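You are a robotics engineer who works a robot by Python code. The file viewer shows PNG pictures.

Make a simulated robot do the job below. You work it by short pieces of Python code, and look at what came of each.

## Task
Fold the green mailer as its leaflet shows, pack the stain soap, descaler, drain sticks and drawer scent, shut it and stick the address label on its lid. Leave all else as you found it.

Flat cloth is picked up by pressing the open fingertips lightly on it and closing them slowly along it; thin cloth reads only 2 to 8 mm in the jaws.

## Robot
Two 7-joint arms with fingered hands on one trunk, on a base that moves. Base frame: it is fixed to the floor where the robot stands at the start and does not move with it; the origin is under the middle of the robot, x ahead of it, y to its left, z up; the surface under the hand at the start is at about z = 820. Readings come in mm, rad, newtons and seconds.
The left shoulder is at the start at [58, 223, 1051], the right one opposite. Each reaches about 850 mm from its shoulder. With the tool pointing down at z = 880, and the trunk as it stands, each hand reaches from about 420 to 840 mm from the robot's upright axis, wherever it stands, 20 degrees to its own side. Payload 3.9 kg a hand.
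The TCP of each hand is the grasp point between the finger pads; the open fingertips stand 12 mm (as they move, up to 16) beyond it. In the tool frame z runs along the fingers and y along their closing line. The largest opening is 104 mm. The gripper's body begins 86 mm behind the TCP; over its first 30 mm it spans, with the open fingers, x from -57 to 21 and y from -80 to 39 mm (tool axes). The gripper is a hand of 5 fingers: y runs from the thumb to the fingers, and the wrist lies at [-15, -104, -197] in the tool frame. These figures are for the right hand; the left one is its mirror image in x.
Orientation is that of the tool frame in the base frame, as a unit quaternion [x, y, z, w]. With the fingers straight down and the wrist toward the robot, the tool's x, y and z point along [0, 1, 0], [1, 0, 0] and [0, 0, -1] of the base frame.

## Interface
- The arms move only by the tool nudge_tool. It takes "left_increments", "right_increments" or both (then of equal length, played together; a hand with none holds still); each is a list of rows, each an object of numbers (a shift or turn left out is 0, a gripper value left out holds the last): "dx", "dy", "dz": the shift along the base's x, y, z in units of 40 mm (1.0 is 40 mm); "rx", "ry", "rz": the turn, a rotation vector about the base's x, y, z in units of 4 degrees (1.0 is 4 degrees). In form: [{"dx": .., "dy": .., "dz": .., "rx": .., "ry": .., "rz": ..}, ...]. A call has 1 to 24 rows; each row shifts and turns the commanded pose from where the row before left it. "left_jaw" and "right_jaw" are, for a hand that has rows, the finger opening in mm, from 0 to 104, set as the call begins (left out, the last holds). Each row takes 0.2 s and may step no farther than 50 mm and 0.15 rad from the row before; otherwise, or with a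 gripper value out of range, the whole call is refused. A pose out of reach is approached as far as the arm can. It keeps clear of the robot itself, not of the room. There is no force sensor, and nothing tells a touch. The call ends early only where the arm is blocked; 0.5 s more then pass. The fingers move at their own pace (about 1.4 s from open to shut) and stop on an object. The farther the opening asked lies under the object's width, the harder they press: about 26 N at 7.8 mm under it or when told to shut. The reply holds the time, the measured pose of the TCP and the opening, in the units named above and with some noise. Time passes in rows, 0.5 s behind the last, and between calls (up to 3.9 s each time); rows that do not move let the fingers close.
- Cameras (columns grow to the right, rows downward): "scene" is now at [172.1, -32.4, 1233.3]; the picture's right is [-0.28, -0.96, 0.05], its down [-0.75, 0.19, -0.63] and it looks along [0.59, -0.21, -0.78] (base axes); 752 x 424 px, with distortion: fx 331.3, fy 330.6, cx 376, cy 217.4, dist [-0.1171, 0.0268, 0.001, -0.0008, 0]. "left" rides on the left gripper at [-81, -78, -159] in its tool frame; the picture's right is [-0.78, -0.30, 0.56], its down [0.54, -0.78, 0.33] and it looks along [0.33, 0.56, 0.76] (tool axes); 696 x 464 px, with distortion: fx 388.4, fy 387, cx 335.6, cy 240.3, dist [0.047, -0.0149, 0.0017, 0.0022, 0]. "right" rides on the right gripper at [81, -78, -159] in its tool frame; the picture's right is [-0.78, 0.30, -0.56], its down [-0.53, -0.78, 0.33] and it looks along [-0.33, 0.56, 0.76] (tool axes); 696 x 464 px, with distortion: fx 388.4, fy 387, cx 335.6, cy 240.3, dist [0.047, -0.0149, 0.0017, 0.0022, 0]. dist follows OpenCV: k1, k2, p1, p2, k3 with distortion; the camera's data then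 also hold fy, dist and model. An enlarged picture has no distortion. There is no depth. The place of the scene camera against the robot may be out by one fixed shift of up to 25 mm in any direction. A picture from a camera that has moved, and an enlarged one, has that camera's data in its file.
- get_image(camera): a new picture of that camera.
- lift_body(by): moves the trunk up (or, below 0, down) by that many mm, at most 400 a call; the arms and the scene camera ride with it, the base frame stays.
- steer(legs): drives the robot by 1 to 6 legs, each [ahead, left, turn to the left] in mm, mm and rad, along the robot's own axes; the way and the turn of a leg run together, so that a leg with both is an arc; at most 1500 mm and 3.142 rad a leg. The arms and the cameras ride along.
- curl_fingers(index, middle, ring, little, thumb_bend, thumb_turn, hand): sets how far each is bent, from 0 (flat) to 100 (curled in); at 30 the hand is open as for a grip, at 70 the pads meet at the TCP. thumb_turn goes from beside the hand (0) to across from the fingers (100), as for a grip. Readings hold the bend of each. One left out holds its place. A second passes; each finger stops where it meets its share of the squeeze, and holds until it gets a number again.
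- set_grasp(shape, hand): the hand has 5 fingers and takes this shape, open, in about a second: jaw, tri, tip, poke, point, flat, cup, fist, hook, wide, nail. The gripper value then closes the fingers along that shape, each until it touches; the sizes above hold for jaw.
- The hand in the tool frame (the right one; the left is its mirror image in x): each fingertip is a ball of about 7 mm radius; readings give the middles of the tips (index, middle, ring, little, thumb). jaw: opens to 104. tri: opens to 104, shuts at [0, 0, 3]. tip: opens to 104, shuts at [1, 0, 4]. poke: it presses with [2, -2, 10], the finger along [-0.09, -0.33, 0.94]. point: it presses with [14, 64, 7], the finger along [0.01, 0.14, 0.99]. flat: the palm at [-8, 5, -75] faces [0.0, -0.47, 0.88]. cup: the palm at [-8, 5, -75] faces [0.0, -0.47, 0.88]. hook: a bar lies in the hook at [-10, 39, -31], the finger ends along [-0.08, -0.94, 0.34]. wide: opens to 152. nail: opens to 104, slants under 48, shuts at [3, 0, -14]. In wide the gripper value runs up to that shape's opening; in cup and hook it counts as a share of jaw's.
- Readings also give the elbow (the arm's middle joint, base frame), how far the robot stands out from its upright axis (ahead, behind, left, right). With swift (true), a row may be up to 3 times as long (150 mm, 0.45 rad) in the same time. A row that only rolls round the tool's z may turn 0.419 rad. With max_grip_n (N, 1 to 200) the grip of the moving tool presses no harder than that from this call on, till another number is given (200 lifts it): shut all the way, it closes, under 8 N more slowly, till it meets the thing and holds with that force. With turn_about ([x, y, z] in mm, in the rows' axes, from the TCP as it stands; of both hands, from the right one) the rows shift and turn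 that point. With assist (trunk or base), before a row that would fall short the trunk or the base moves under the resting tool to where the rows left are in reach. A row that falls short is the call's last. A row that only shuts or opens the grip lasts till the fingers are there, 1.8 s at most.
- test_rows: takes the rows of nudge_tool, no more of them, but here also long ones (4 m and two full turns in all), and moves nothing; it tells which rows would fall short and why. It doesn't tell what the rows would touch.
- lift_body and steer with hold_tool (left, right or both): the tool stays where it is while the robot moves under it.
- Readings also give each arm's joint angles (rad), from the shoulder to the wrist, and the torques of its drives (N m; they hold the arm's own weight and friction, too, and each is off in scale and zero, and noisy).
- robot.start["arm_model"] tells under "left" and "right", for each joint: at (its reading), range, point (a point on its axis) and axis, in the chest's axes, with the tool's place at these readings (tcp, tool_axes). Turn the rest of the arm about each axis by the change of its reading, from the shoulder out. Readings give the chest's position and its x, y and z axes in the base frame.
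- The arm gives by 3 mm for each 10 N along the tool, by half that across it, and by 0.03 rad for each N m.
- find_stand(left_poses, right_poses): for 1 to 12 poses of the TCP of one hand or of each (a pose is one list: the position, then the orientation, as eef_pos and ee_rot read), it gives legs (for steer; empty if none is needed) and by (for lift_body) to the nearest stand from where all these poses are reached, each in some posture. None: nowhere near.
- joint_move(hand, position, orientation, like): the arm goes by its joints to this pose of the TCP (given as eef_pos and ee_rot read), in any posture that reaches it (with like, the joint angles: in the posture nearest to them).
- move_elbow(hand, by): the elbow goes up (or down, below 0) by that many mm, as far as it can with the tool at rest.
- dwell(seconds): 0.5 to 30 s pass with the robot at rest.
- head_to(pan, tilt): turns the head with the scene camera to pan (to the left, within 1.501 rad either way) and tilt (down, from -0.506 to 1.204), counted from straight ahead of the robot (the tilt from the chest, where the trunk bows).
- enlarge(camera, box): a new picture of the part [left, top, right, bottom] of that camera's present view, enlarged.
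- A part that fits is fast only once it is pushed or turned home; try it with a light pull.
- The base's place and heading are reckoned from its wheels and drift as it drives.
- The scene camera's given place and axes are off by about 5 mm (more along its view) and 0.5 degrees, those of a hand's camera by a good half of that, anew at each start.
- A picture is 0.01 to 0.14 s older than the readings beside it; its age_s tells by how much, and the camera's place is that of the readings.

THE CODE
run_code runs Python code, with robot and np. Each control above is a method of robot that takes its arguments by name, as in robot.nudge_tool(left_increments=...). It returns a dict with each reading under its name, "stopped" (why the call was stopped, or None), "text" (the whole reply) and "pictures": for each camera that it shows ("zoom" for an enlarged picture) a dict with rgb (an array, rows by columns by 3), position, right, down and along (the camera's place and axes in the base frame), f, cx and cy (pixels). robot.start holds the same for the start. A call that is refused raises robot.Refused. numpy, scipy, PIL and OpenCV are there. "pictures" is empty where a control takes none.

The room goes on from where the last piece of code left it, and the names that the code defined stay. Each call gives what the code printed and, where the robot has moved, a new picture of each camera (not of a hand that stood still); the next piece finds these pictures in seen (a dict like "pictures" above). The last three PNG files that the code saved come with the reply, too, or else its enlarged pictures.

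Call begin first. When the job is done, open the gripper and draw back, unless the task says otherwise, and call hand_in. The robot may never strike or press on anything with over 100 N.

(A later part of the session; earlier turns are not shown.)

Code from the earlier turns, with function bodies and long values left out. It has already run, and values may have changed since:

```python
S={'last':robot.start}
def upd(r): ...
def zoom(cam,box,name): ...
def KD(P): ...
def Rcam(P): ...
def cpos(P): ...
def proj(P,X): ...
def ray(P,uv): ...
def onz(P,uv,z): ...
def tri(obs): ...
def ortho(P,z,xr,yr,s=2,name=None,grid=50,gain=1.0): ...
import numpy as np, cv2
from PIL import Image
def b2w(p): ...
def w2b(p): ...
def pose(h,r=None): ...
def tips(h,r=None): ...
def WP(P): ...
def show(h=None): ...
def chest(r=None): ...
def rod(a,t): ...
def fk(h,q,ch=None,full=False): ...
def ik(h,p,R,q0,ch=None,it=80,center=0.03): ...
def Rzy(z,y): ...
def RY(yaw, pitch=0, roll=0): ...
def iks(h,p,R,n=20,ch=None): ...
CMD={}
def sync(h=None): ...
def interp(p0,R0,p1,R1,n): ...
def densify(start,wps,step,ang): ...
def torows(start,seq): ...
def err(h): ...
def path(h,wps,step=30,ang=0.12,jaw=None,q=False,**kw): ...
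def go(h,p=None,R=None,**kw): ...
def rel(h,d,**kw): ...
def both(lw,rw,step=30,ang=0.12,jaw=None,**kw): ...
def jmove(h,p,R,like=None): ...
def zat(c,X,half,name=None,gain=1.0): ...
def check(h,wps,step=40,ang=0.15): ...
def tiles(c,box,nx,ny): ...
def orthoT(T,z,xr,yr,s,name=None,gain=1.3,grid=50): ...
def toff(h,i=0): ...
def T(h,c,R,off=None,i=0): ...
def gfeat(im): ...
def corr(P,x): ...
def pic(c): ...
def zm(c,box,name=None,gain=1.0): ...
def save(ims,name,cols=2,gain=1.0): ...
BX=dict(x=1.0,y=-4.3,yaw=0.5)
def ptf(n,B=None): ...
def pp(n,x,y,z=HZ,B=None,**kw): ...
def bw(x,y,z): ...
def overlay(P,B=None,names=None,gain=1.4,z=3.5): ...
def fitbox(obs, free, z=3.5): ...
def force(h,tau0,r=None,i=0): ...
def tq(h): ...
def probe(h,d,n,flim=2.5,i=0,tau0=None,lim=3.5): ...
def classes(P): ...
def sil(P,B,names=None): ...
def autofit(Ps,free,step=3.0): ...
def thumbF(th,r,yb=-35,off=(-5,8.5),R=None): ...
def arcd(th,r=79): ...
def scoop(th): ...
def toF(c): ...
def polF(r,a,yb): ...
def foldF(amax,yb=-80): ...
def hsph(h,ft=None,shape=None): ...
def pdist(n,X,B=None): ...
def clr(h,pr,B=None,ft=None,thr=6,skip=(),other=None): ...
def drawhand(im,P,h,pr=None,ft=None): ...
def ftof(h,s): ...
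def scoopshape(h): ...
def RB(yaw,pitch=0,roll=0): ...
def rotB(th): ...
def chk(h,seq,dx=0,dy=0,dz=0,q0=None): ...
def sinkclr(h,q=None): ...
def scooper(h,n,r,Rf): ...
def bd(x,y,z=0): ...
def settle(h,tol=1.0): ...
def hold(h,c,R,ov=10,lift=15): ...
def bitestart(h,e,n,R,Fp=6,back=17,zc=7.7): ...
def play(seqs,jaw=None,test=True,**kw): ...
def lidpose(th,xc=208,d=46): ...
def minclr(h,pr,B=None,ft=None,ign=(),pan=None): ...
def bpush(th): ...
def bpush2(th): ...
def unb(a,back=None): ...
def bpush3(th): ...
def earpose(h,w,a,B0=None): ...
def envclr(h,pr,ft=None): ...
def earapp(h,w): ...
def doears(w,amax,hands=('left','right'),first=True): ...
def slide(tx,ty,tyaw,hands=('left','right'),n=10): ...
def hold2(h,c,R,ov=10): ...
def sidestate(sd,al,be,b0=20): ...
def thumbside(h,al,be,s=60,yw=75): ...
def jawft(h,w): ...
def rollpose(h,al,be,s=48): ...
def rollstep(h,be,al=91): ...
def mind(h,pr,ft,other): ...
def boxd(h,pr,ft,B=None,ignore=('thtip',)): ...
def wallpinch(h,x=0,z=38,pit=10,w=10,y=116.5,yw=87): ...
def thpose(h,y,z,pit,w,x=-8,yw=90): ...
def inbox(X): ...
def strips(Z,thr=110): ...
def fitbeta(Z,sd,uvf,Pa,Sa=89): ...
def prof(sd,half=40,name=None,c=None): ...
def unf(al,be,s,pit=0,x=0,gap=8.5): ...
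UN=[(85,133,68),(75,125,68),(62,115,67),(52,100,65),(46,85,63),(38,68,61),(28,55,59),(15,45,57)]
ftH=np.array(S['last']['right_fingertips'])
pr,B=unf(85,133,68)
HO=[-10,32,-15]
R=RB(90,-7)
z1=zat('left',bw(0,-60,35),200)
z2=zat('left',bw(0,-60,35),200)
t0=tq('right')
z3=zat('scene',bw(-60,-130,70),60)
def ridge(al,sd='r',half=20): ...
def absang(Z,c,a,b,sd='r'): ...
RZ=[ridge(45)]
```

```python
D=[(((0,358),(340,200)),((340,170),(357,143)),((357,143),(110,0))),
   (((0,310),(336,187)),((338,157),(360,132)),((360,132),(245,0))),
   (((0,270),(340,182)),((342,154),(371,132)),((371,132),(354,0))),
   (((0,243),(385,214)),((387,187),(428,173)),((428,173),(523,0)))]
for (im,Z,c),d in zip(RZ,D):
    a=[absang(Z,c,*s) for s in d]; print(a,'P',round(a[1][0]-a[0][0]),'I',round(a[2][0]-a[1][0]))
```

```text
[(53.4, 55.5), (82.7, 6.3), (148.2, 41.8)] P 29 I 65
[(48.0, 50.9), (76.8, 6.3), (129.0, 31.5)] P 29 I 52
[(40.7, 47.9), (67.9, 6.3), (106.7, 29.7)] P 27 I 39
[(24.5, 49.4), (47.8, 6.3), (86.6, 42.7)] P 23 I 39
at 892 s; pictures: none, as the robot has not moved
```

```python
for u in ((15,45,58),(4,38,57),(0,30,57)):
    pr,B=unf(*u); print(clr('right',pr,B,ft=ftH,thr=10,skip=('Ir',)),envclr('right',pr,ftH))
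for u in ((15,45,58),(4,38,57),(0,30,57)):
    path('right',[unf(*u)[0]],step=6,q=True); print(u,force('right',t0,i=1).round(1))
RZ=[ridge(0)]
path('right',[(CMD['right'][0]+bd(0,30,45),None),(CMD['right'][0]+bd(0,45,110),None)],step=10)
RZ.append(ridge(22))
save([r_[0] for r_ in RZ],'a.png')
```

```text
[('leaf', 'f3tip', 150), ('disp', 'wrist', 131)]
 [('leaf', 'f3tip', 132), ('disp', 'wrist', 99)]
 [('leaf', 'f3tip', 124), ('disp', 'wrist', 82)]
(15, 45, 58) [0.3 0.9 0.5]
(4, 38, 57) [ 1.5  2.3 -0.7]
(0, 30, 57) [1.1 1.5 0.4]
right at [22.4, -218.8, 136.0] err ([-1.7, -0.8, 0.9], 0.3) w 122.1 elb [-182.0, -524.0, 282.0]
at 900 s; pictures: scene, right, a.png
```

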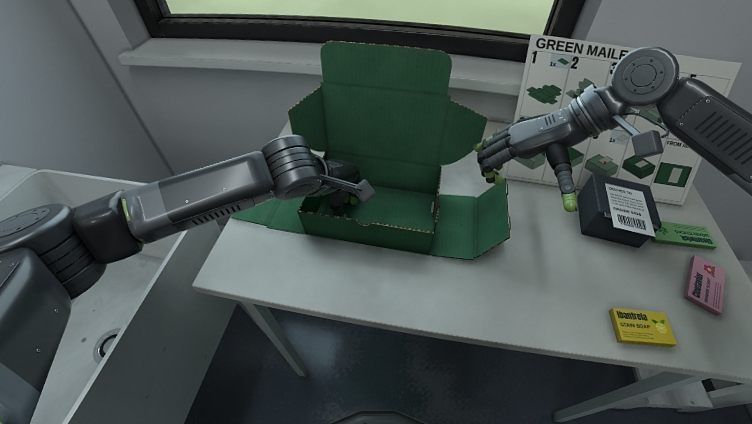

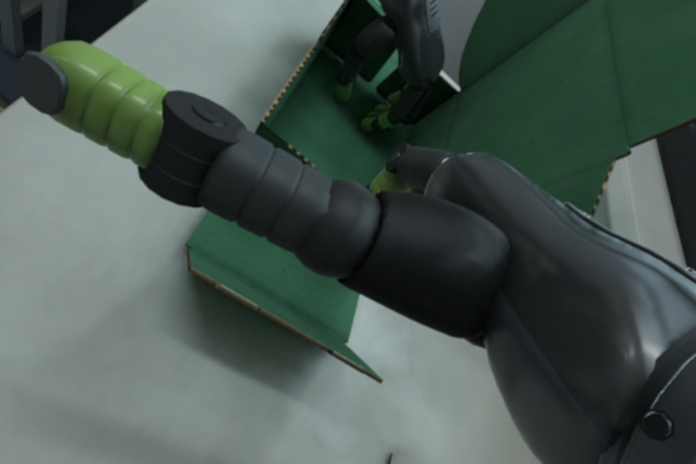

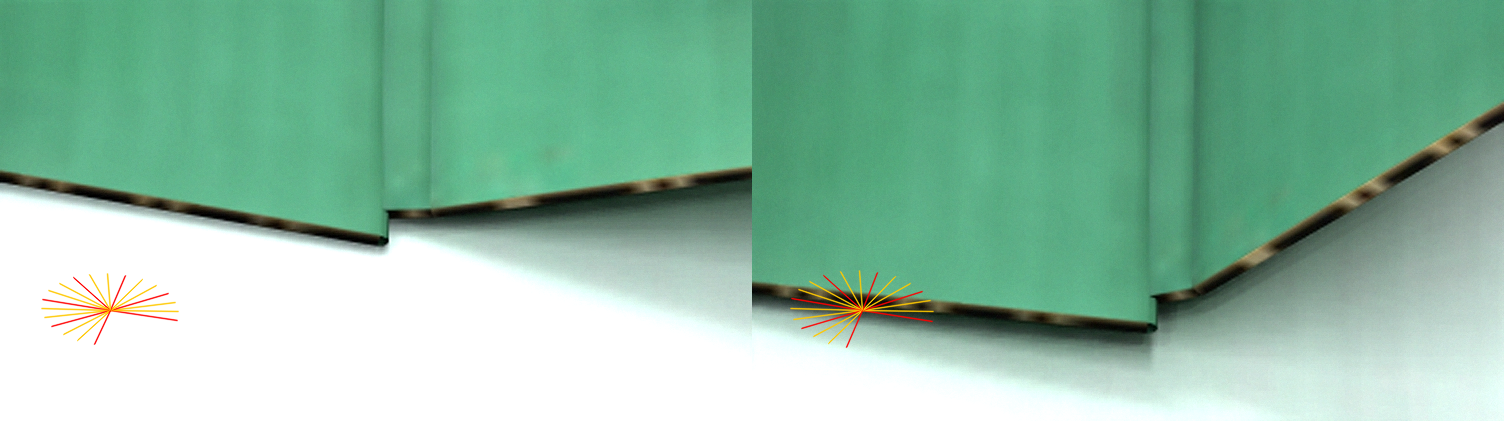

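```python
D=[(((0,176),(383,240)),((388,214),(432,213)),((432,213),(750,174))),
   (((0,287),(398,326)),((403,299),(443,293)),((443,293),(750,112)))]
for (im,Z,c),d in zip(RZ,D):
    a=[absang(Z,c,*s) for s in d]; print(a,'P',round(a[1][0]-a[0][0]),'I',round(a[2][0]-a[1][0]))
```

```text
[(359.5, 51.3), (20.1, 5.8), (30.5, 43.5)] P -339 I 10
[(6.3, 50.2), (31.7, 5.3), (61.9, 58.6)] P 25 I 30
at 900 s; pictures: none, as the robot has not moved
```

```python
BX.update(Sr=6,Pr=25,Ir=28)
upd(robot.set_grasp(shape='jaw',hand='right'))
go('right',bw(35,-235,150),RB(88,25),jaw=20)
Pr_=pic('right'); Z=zat('right',bw(0,-117,50),170)
Zs=zat('scene',bw(0,-117,50),60)
save([overlay(Z,None,['Fer','Ber','F','B'],gain=2.2,z=0.5),np.clip(Z['rgb']*2.2,0,255).astype(np.uint8),np.clip(Zs['rgb']*2.4,0,255).astype(np.uint8)],'a.png')
```

```text
right at [70.8, -213.1, 152.2] err ([1.8, 0.4, 2.2], 0.3) w 26.8 elb [-191.0, -523.0, 252.0]
at 902 s; pictures: scene, right, a.png
```

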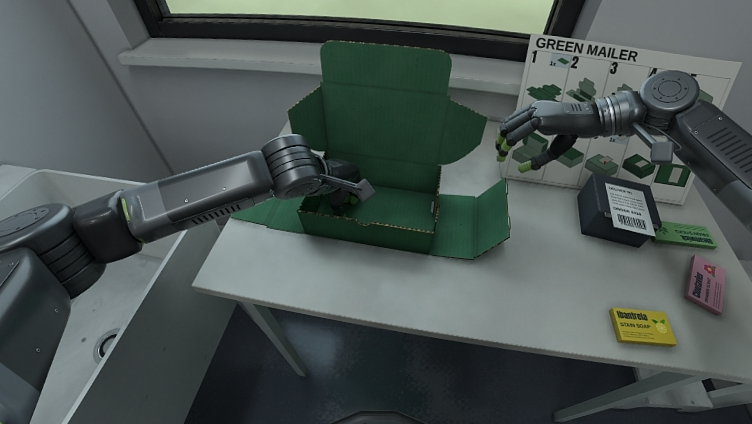

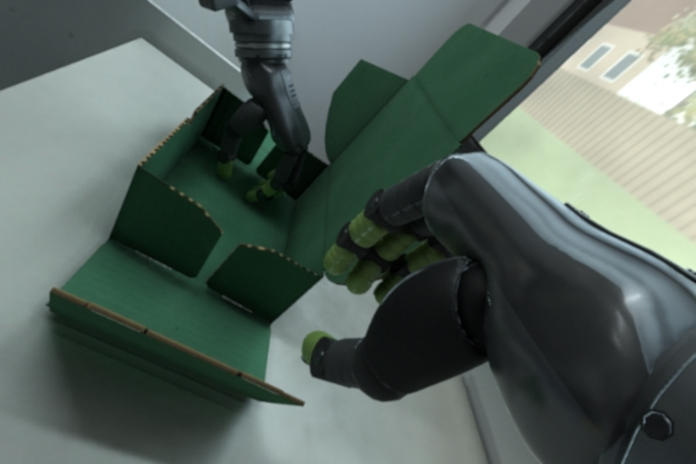

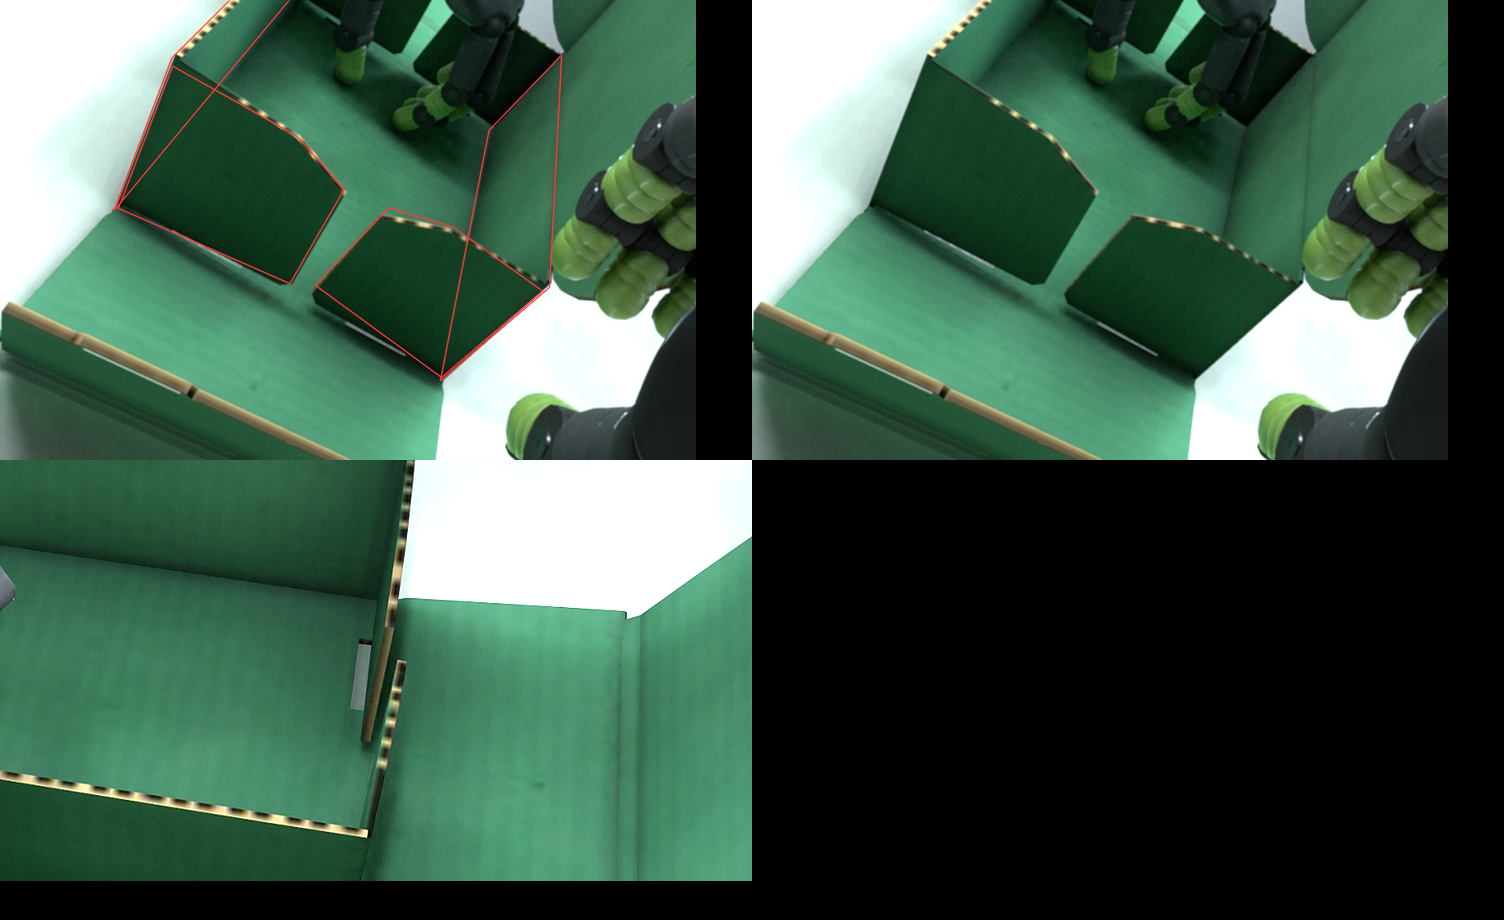

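```python
p=CMD['left'][0]
path('left',[(p+[0,0,25],None),(p+[0,0,140],None)],step=20)
pr=(bw(20,262,110),RB(-35,0))
print(clr('left',pr,thr=15)); check('left',[(bw(-20,170,160),RB(-25,0)),pr])
path('left',[(bw(-20,170,160),RB(-25,0)),pr]); print(sinkclr('left'))
Pl_=pic('left'); Zs=zat('scene',bw(-20,200,0),70)
save([overlay(Pl_,None,['Sl','Pl','Il','base'],gain=1.6),Zs],'a.png',gain=1.3)
```

```text
left at [27.0, 77.5, 144.5] err ([-0.7, 1.2, 1.0], 0.2) w 27.0 elb [-264.0, 355.0, 285.0]

 ok margin 0.7 lowest elbow 273 q [ 1.33  0.82 -1.16  1.29  1.58 -1.1  -0.43]
left at [51.3, 284.6, 110.9] err ([-1.0, 1.3, 0.9], 0.3) w 27.0 elb [-328.0, 400.0, 275.0]
164
at 906 s; pictures: scene, right, left, a.png
```

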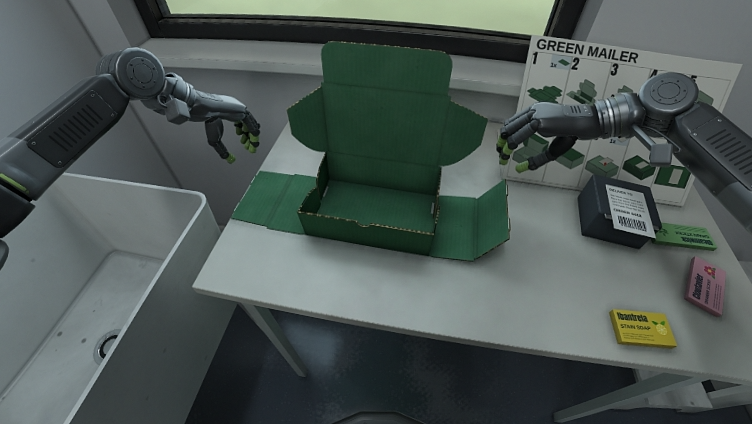

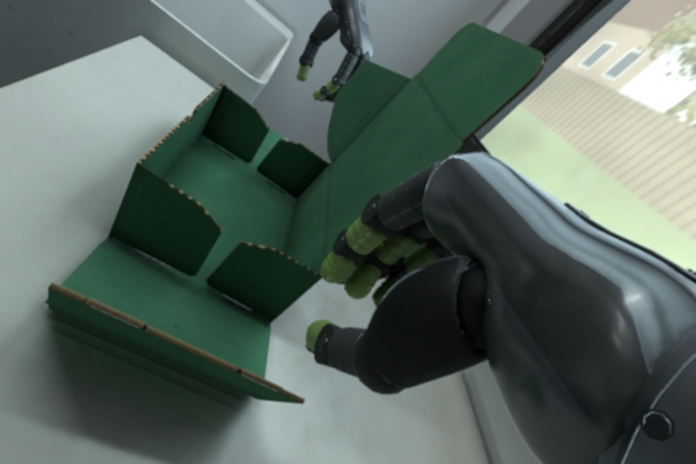

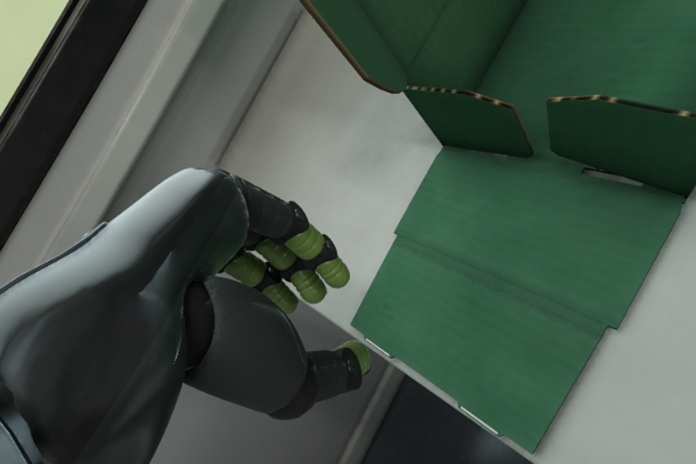

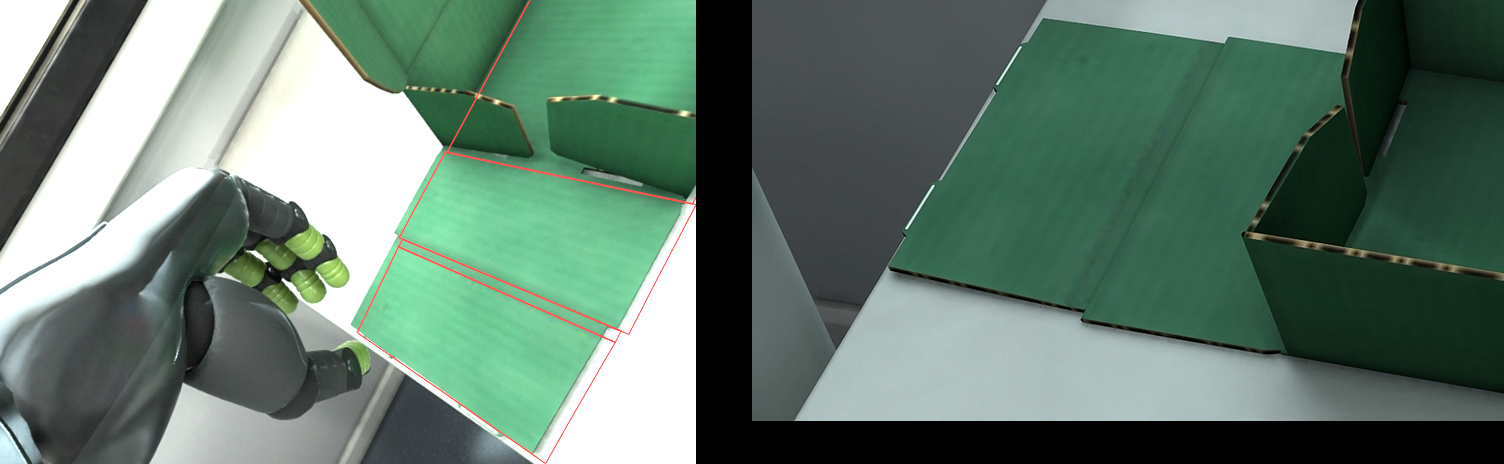

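```python
Ps=pic('scene'); autofit([Ps],['x','y','yaw'],step=1.5)
def topview(P,x0,x1,y0,y1,z,sc=6,gain=2.0):
    # image: up = +x (box), right = -y
    xs=np.arange(x1,x0,-1/sc); ys=np.arange(y1,y0,-1/sc); X,Y=np.meshgrid(xs,ys,indexing='ij')
    R0,t0_=ptf('base'); W_=np.c_[X.ravel(),Y.ravel(),np.full(X.size,z)]@R0.T+t0_
    uv=proj(P,W_).astype(np.float32).reshape(X.shape+(2,))
    im=cv2.remap(P['rgb'],uv[...,0],uv[...,1],cv2.INTER_CUBIC); im=np.clip(im*float(gain),0,255).astype(np.uint8).copy()
    for y in range(int(np.ceil(y0/10))*10,int(y1),10):
        u=int((y1-y)*sc); cv2.line(im,(u,0),(u,12),(255,0,0),1); cv2.putText(im,str(y),(u-12,24),0,0.38,(255,0,0),1)
    for x in range(int(np.ceil(x0/10))*10,int(x1),10):
        v=int((x1-x)*sc); cv2.line(im,(0,v),(10,v),(255,0,0),1); cv2.putText(im,str(x),(12,v+4),0,0.38,(255,0,0),1)
    return im
Z=zm('left',[330,130,696,464])
im=topview(Z,-95,20,100,300,3.4,sc=7,gain=1.8); Image.fromarray(im).save('a.png')
```

```text
fit {'x': 35.4, 'y': 21.7, 'yaw': -0.3} 2714
at 906 s; pictures: a.png
```

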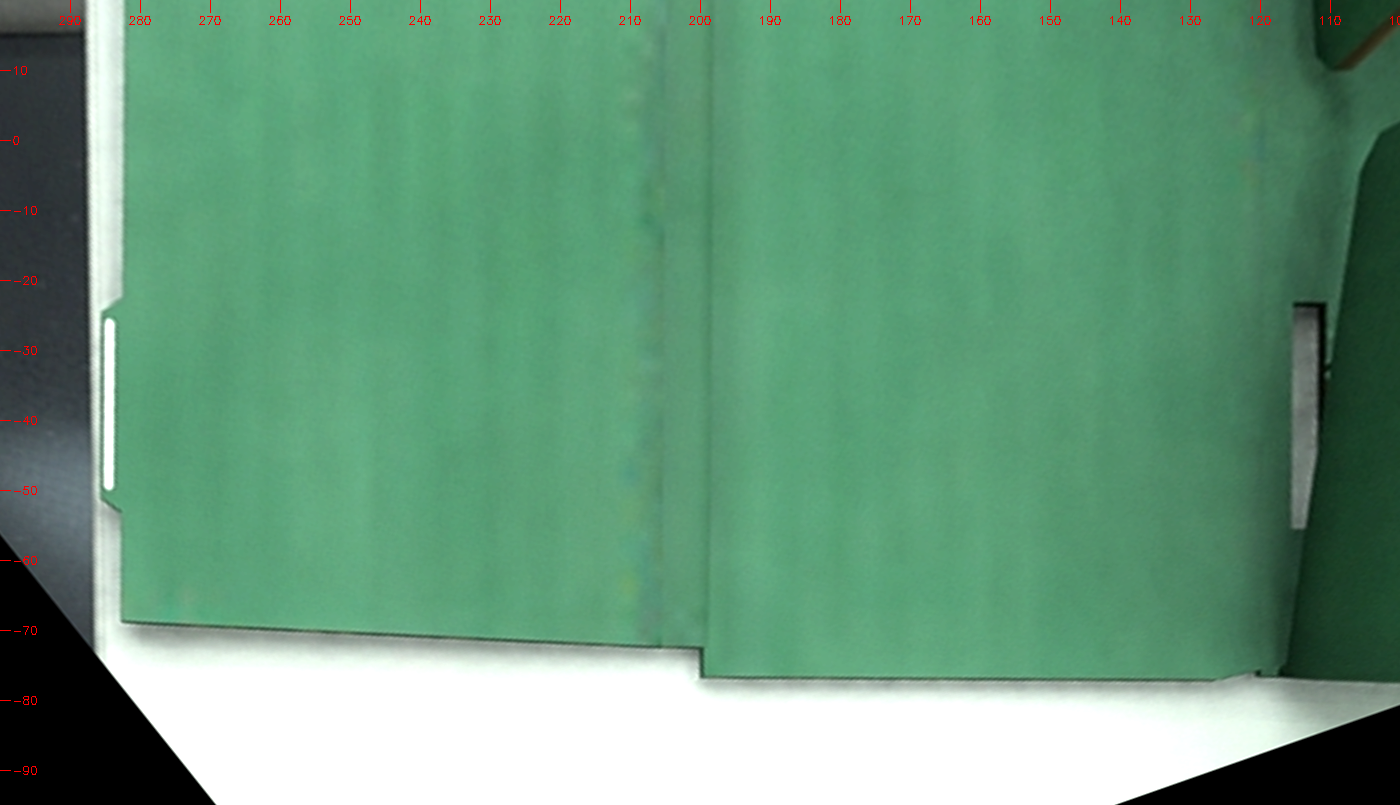

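```python
def straddle(h,y,pit=-12,w=80,xf=-15,ov=9):
    sg=1 if h=='left' else -1; R=RB(0,pit); off=[2.5*sg,7+w/2,3.5]
    P_=lambda z:T(h,bw(xf,y,z),R,off)
    print(clr(h,P_(10.5),ft=jawft(h,w),thr=8),'|',clr(h,P_(70),ft=jawft(h,w),thr=8))
    path(h,[P_(150)],jaw=w); path(h,[P_(100)],q=True); path(h,[P_(28)],step=12,q=True); settle(h); t0=tq(h)
    path(h,[P_(10.5-ov)],step=6,q=True); print('F',force(h,t0,i=1).round(1),inbox(tips(h)).tolist(),S['last'][h+'_bend'])
path('left',[(bw(-30,200,170),RB(-15,0))])
straddle('left',36)
Z=zat('right',bw(-40,-60,60),200); save([Z],'a.png',gain=2)
```

```text
left at [6.6, 222.6, 172.1] err ([0.1, 0.8, 2.1], 0.5) w 27.0 elb [-346.0, 420.0, 304.0]
base:f1tip-0,f0tip+0,f2tip+3 F:th+1 table:f1tip+3 | 
left at [-26.6, 57.3, 164.3] err ([-1.9, 1.8, 1.1], 0.5) w 81.6 elb [-239.0, 329.0, 313.0]
left rebased [2.2 0.6 1.2] 0.5
F [-1.8  1.9 14.2] [[-17.2, 28.6, 11.5], [-17.0, 45.5, 10.4], [-14.0, 61.6, 13.6], [-11.1, 77.3, 29.7], [-109.1, 34.7, 28.9]] [40.0, 40.0, 39.0, 39.0, 39.0, 99.0]
at 914 s; pictures: scene, left, a.png
```

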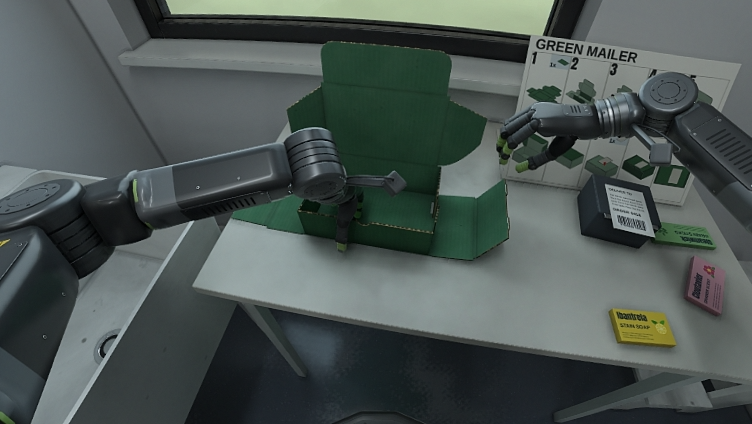

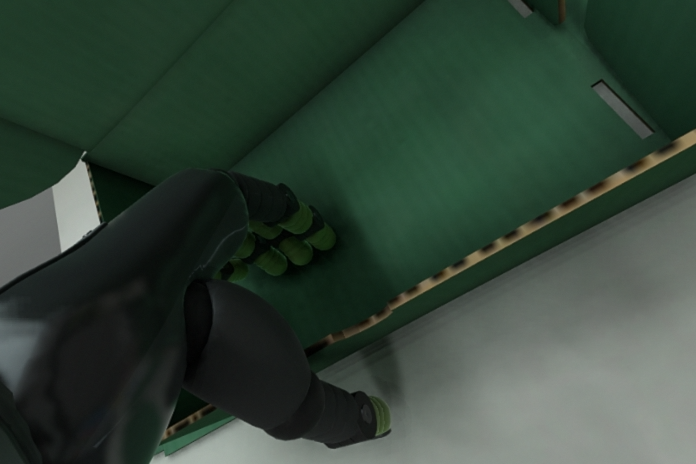

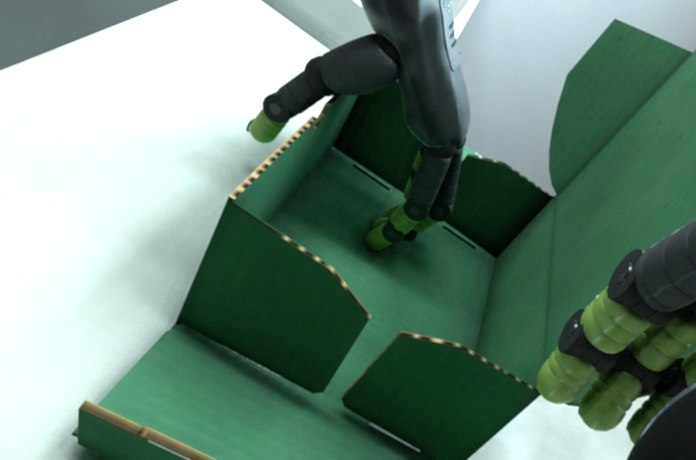

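```python
rel('left',(0,0,-2),q=True)
ims=[]
for b in (44,48,52):
    r=upd(robot.curl_fingers(thumb_bend=b,hand='left')); print(b,r['left_bend'],inbox(tips('left'))[[0,1,4]].tolist())
    Z=zat('right',bw(-30,-110,45),130); ims.append(overlay(Z,dict(BX,F=90),['F','Fer'],gain=2.2,z=0.5))
save(ims,'a.png')
```

```text
44 [41.0, 41.0, 39.0, 39.0, 46.0, 99.0] [[-16.4, 28.6, 10.2], [-16.0, 44.4, 9.9], [-97.5, 31.2, 26.3]]
48 [41.0, 41.0, 39.0, 39.0, 47.0, 99.0] [[-16.9, 29.4, 10.1], [-16.6, 45.2, 9.8], [-95.4, 32.8, 25.0]]
52 [40.0, 40.0, 39.0, 39.0, 49.0, 99.0] [[-17.0, 29.4, 10.4], [-15.7, 45.0, 9.8], [-92.2, 32.4, 24.8]]
at 918 s; pictures: scene, left, a.png
```

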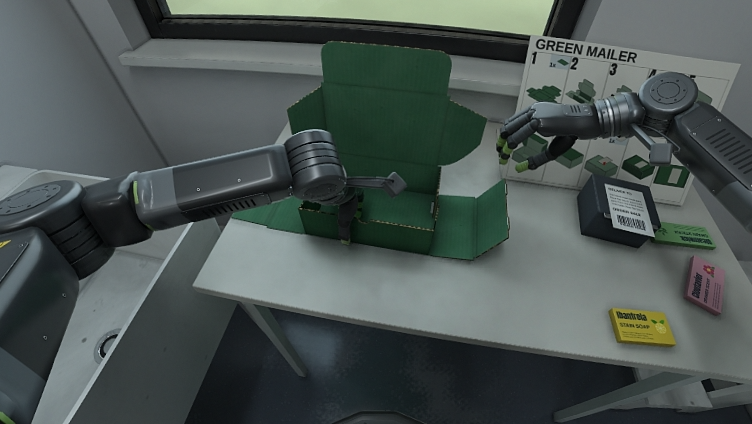

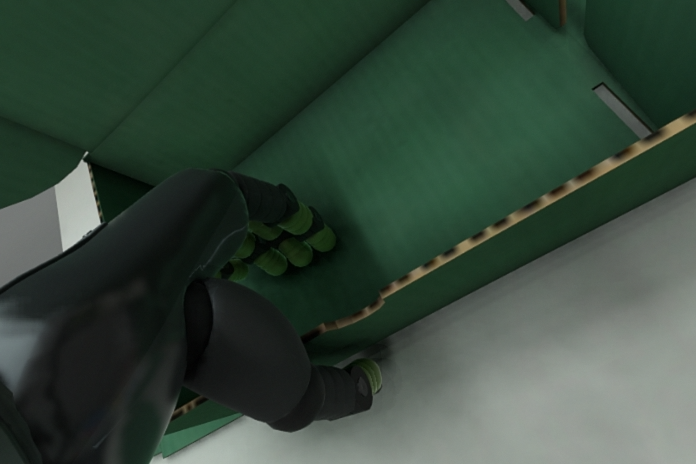

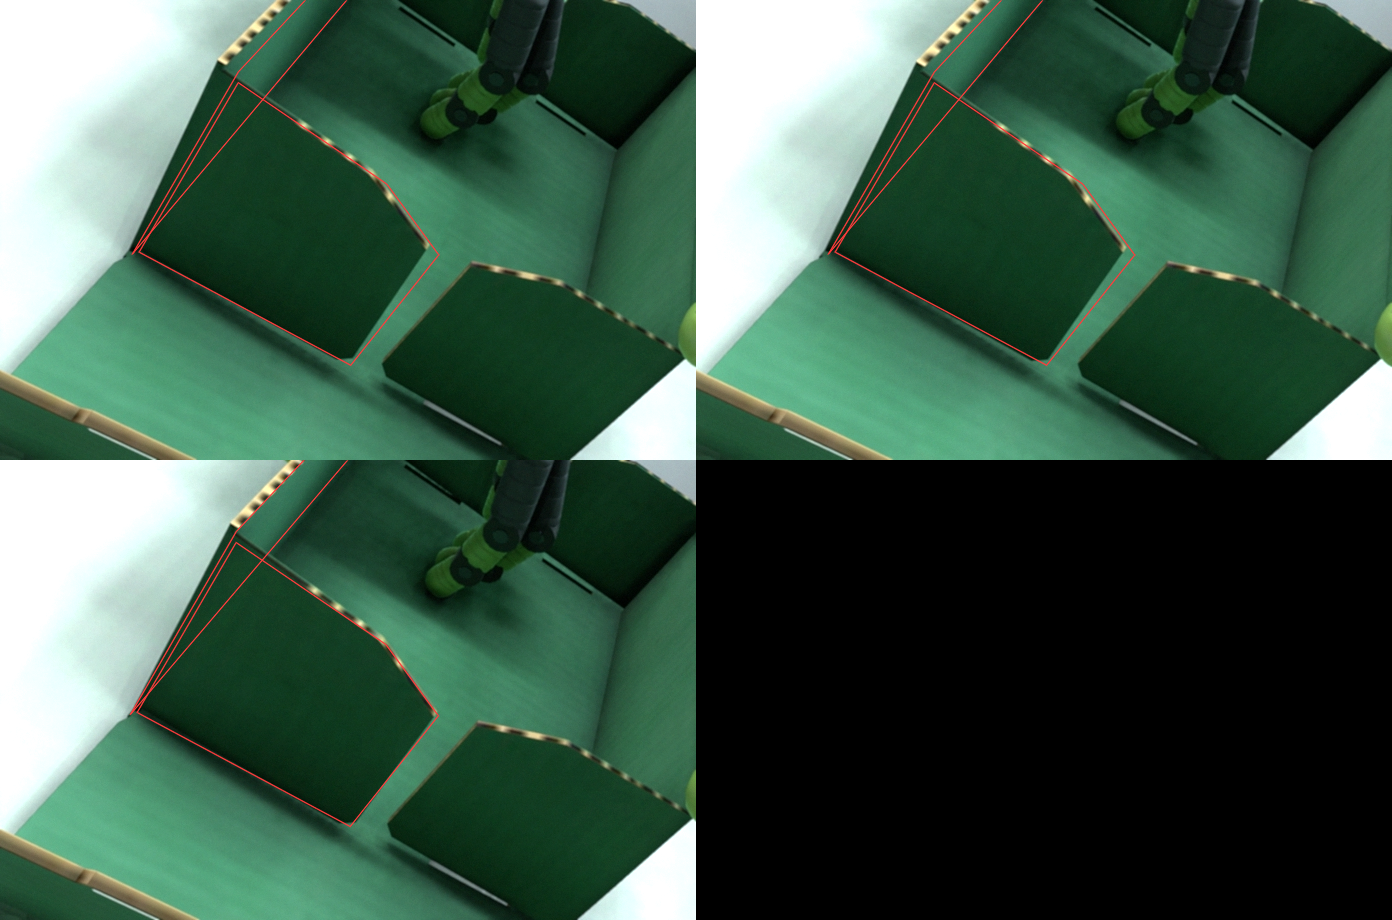

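```python
BX['F']=89
def rp(h,al,be,s,Pa=None,pit=None,w=None,x=0,zt=None,yw=88):
    sg=1 if h=='left' else -1; sd=h[0]; B=dict(BX); B['S'+sd]=al
    P_=be/2 if Pa is None else Pa; B['P'+sd]=P_; B['I'+sd]=be-P_
    Bl=dict(B,x=0,y=0,yaw=0); Fp=pp('I'+sd,x,sg*(207.5+s),-6,Bl); u=120.5-sg*Fp[1]; zF=Fp[2]
    if zt is not None:
        du=u+8.0; w=np.hypot(du,zF-zt)-15; pit=np.degrees(np.arctan2(zF-zt,du))
    R=RB(-sg*yw,pit); off=np.array([3.0*sg,w/2+7,4])
    return T(h,bw(*Fp),R,off),B,w,pit
R1=[(6,53,50,25),(25,57,47,26),(50,60,42,28),(70,62,35,28),(91,64,25,28)]
for al,be,s,pit in R1:
    pr,B,w,_=rp('right',al,be,s,pit=pit+8,w=40); f=jawft('right',40); q,e,mg,pts=ik('right',pr[0],pr[1],S['last']['right_joint angles'])
    print(al,be,inbox(pr[0]+pr[1].apply(f[1])),clr('right',pr,B,ft=f,other=pose('left'),thr=6),envclr('right',pr,f),round(e,1),round(mg,2))
```

```text
6 53 [   8.  -238.9   52.9] Ir:f0-5,f2-5,f1-1 [('leaf', 'f3tip', 128), ('disp', 'wrist', 22)] 0.0 0.57
25 57 [   8.  -211.9   86.9] Ir:f1-9,f0-6,f2-4 [('leaf', 'f3tip', 146), ('disp', 'wrist', 54)] 0.0 0.61
50 60 [   8.  -166.6  112.4] Ir:f0tip-0,f1tip-0,f1+2 [('leaf', 'palm', 168), ('disp', 'wrist', 76)] 0.0 0.66
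70 62 [   8.  -129.3  115.4] Ir:f0tip-0,f1tip-0,f2tip+4 [('leaf', 'palm', 170), ('disp', 'wrist', 93)] 0.0 0.72
91 64 [  8.  -96.3 105.7] Ir:f1tip-0,f0tip-0,f2tip+4 [('leaf', 'palm', 171), ('disp', 'wrist', 104)] 0.0 0.78
at 918 s; pictures: none, as the robot has not moved
```

```python
pr0,B,_,_=rp('right',6,53,62,pit=25,w=40); f=jawft('right',40)
a=(pr0[0]+bd(0,-30,75),pr0[1]); b=(pr0[0]+bd(0,-30,0),pr0[1])
print(clr('right',a,ft=f),'|',clr('right',b,ft=f),envclr('right',b,f))
path('right',[a],jaw=40); path('right',[b],step=15); settle('right')
t0=tq('right')
path('right',[pr0]+[rp('right',al,be,s,pit=pit,w=40)[0] for al,be,s,pit in ((25,57,56,28),(50,60,48,32),(70,62,40,34))],step=8); print(force('right',t0,i=1).round(1))
path('right',[rp('right',al,be,s,pit=pit,w=40)[0] for al,be,s,pit in ((82,62,30,35),(91,64,22,35))],step=5); print(force('right',t0,i=1).round(1),inbox(tips('right')).tolist())
RZ=[ridge(90)]; Z=zat('scene',bw(-40,-110,90),70)
save([RZ[0][0],np.clip(Z['rgb']*2.2,0,255).astype(np.uint8)],'a.png')
```

```text
|  [('leaf', 'f3tip', 133), ('disp', 'th', 44)]
right at [29.1, -278.3, 132.3] err ([-0.8, 0.8, 1.9], 0.5) w 38.7 elb [-241.0, -564.0, 257.0]
right at [28.7, -278.7, 55.5] err ([-1.2, 0.3, 0.1], 0.4) w 38.8 elb [-247.0, -563.0, 233.0]
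right rebased [-1.1  0.2  0.4] 0.3
right at [32.7, -128.5, 106.7] err ([2.0, -0.1, -0.6], 0.2) w 39.1 elb [-202.0, -512.0, 214.0]
[-1.4 -4.5  0.5]
right at [32.6, -104.7, 96.9] err ([1.7, -3.4, 4.7], 0.3) w 40.5 elb [-193.0, -497.0, 202.0]
[ -3.2 -15.6   8.6] [[-6.3, -101.4, 108.9], [9.7, -102.6, 108.9], [26.4, -104.3, 112.2], [41.0, -110.9, 123.1], [-2.7, -148.7, 77.9]]
at 928 s; pictures: scene, right, left, a.png
```

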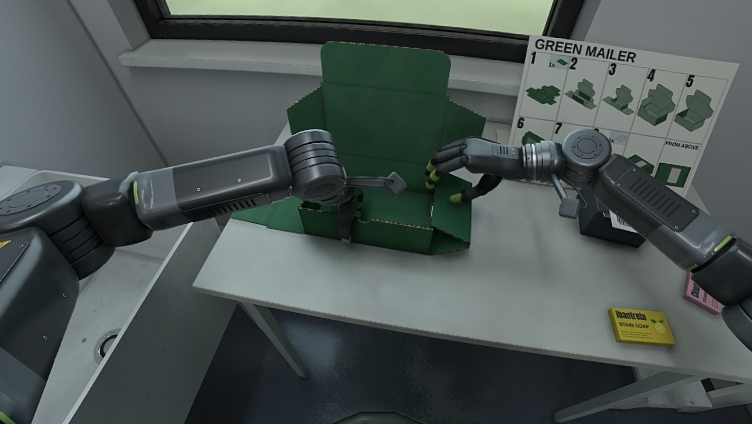

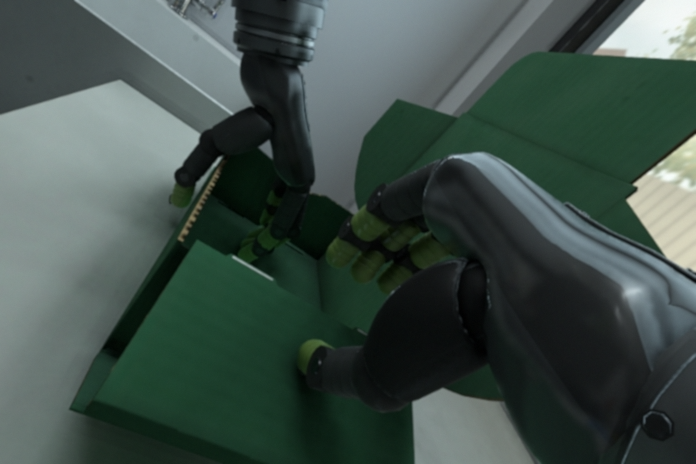

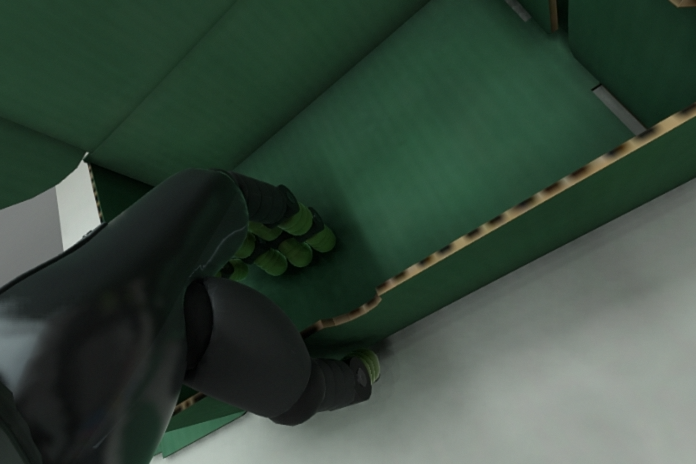

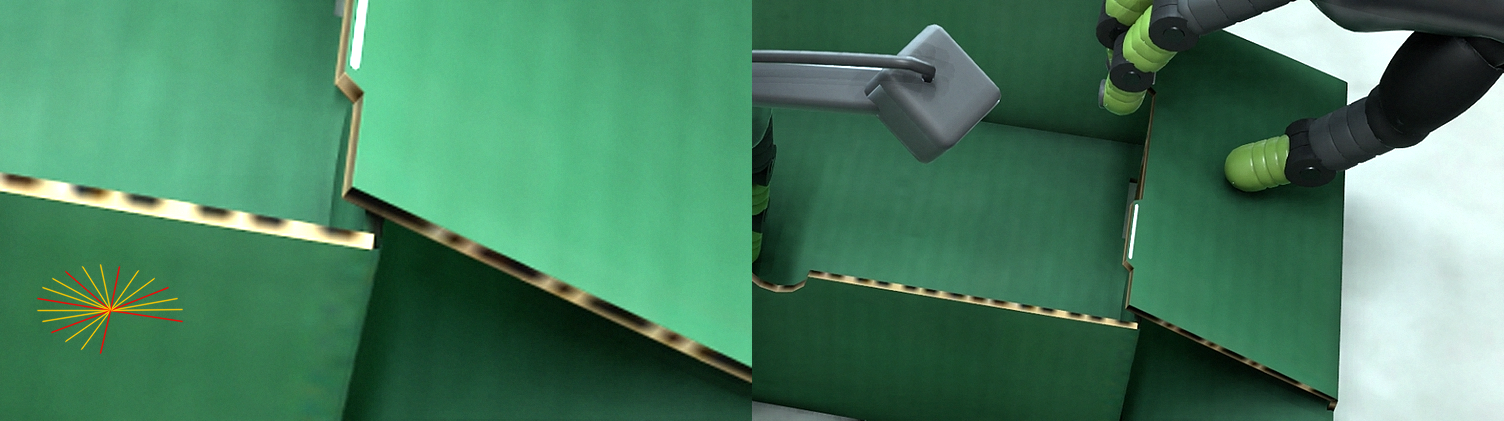

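```python
path('right',[(CMD['right'][0]+bd(0,-14,20),None),(CMD['right'][0]+bd(0,-30,50),None),(CMD['right'][0]+bd(0,-60,75),None)],step=8)
RZ=[ridge(35,half=26)]; Z=zat('scene',bw(-40,-140,60),70); Zr=zat('right',bw(-20,-130,50),200)
save([RZ[0][0],np.clip(Z['rgb']*2.2,0,255).astype(np.uint8),np.clip(Zr['rgb']*2.2,0,255).astype(np.uint8)],'a.png')
```

```text
right at [31.7, -161.1, 168.0] err ([1.1, 0.2, 0.8], 0.3) w 39.7 elb [-206.0, -533.0, 237.0]
at 932 s; pictures: scene, right, a.png
```

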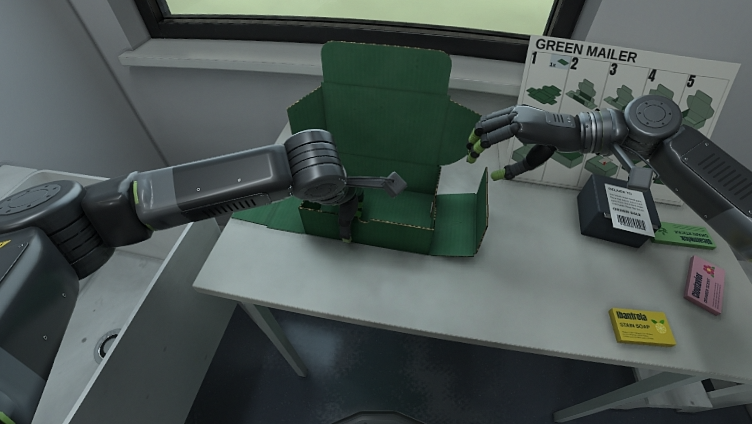

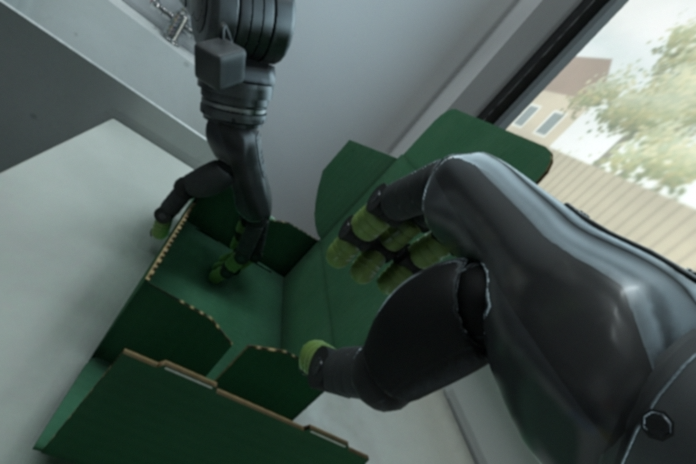

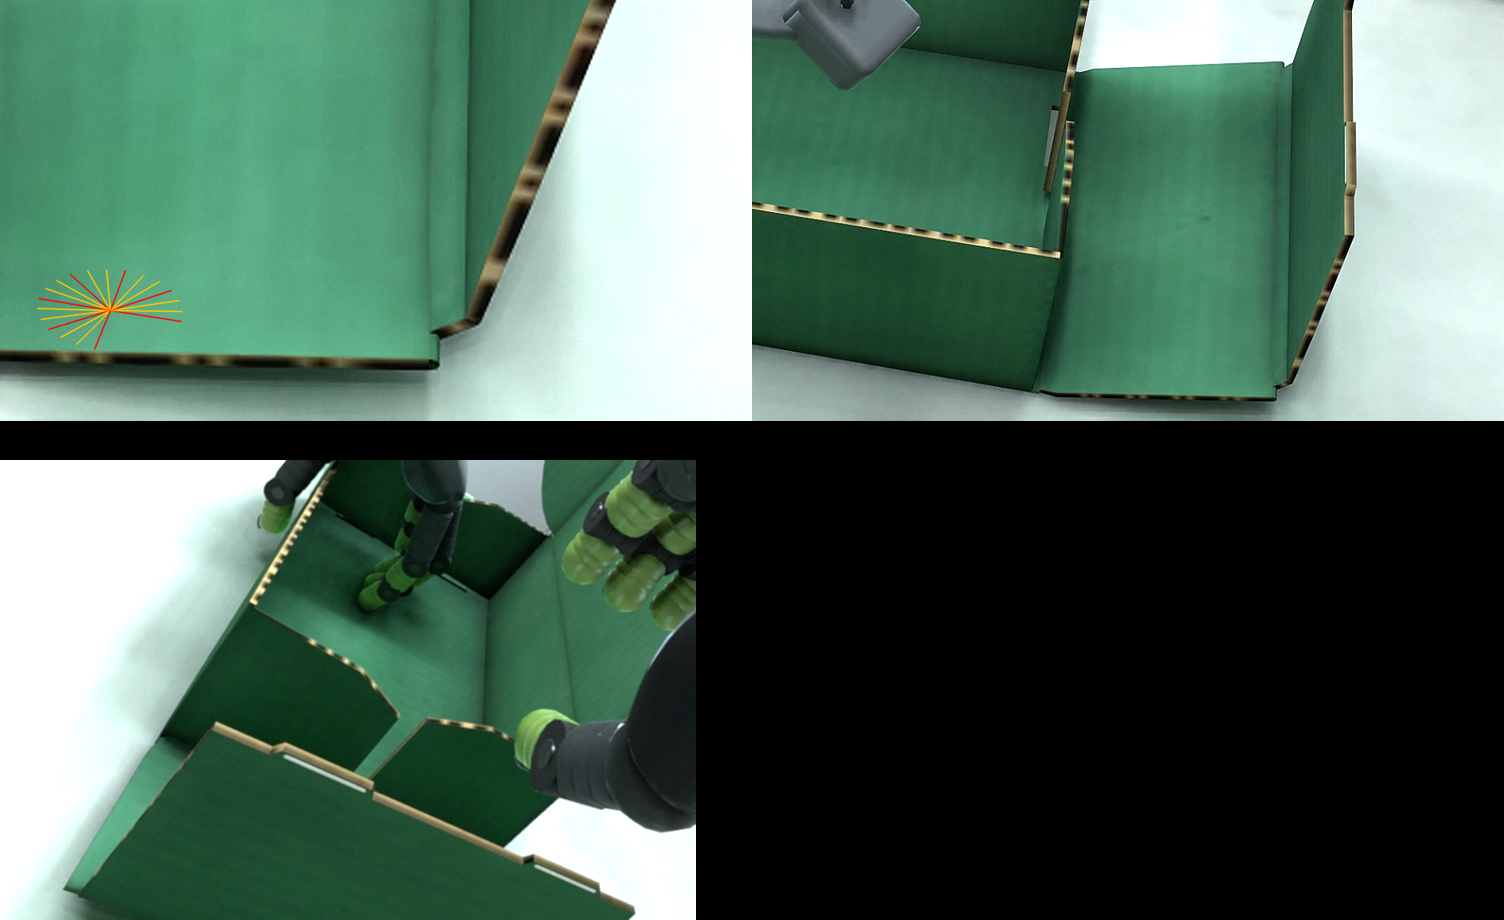

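```python
def angs(rz,d,sd='r'):
    im,Z,c=rz; a=[absang(Z,c,*s,sd=sd) for s in d]; print(a,'P',round((a[1][0]-a[0][0]+180)%360-180),'I',round((a[2][0]-a[1][0]+180)%360-180))
angs(RZ[0],(((0,356),(433,364)),((436,335),(474,322)),((474,322),(602,0))))
print(inbox(tips('left')).tolist())
```

```text
[(14.8, 53.5), (46.9, 5.7), (90.1, 74.0)] P 32 I 43
[[-16.7, 29.1, 10.4], [-16.3, 44.7, 9.3], [-12.4, 60.4, 12.9], [-9.7, 76.2, 29.0], [-87.3, 31.0, 24.0]]
at 932 s; pictures: none, as the robot has not moved
```

```python
BX.update(Sr=15,Pr=32,Ir=43)
def pinchI(h,al,Pa,Ia,s=42,x=0,pit=None):
    sg=1 if h=='left' else -1; sd=h[0]; B=dict(BX); B['S'+sd]=al; B['P'+sd]=Pa; B['I'+sd]=Ia
    c=pp('I'+sd,x,sg*(207.5+s),2,B); pit=90-(al+Pa+Ia) if pit is None else pit
    return T(h,c,RB(-sg*90,pit),[0,0,3]),B
LI=[(15,32,43),(35,30,32),(60,26,19),(78,20,10),(89,17,5)]
for a in LI:
    pr,B=pinchI('right',*a,x=-5); f=jawft('right',3); q,e,mg,pts=ik('right',pr[0],pr[1],S['last']['right_joint angles'])
    print(a,inbox(pr[0]),clr('right',pr,B,ft=f,other=pose('left'),thr=6),envclr('right',pr,f),round(e,1),round(mg,2))
pr,B=pinchI('right',*LI[0],x=-5)
path('right',[(pr[0]+[0,0,85],pr[1])],jaw=44); settle('right'); path('right',[pr],step=12)
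Z=zat('scene',bw(0,-200,70),50); save([Z],'a.png',gain=2)
```

```text
(15, 32, 43) [  -5.  -202.5   72.8] Ir:f0tip-0,thtip-0,f1tip+0 [('leaf', 'f3tip', 151), ('disp', 'wrist', 175)] 0.0 0.75
(35, 30, 32) [  -5.  -183.5   98.9] Ir:f0tip-0,f1tip-0,thtip+0 [('leaf', 'f3tip', 169), ('disp', 'thip', 205)] 0.0 0.69
(60, 26, 19) [  -5.  -149.3  121.7] Ir:thtip-0,f1tip+0,f0tip+0 [('leaf', 'f3tip', 196), ('disp', 'thip', 247)] 0.0 0.62
(78, 20, 10) [  -5.  -122.3  130. ] Ir:thtip-0,f0tip+0,f1tip+0 [('leaf', 'f3tip', 216), ('disp', 'thip', 277)] 0.0 0.6
(89, 17, 5) [  -5.  -103.8  130.7] Ir:f1tip-0,f0tip-0,thtip+0 [('leaf', 'f3tip', 229), ('disp', 'thip', 297)] 0.0 0.57
right at [31.3, -181.2, 156.3] err ([1.9, -0.4, -1.5], 0.2) w 43.4 elb [-161.0, -497.0, 302.0]
right rebased [ 2.1 -0.3 -1.5] 0.3
right at [27.2, -180.2, 75.4] err ([-2.2, 0.6, 2.6], 0.3) w 43.4 elb [-170.0, -501.0, 268.0]
at 936 s; pictures: scene, right, a.png
```

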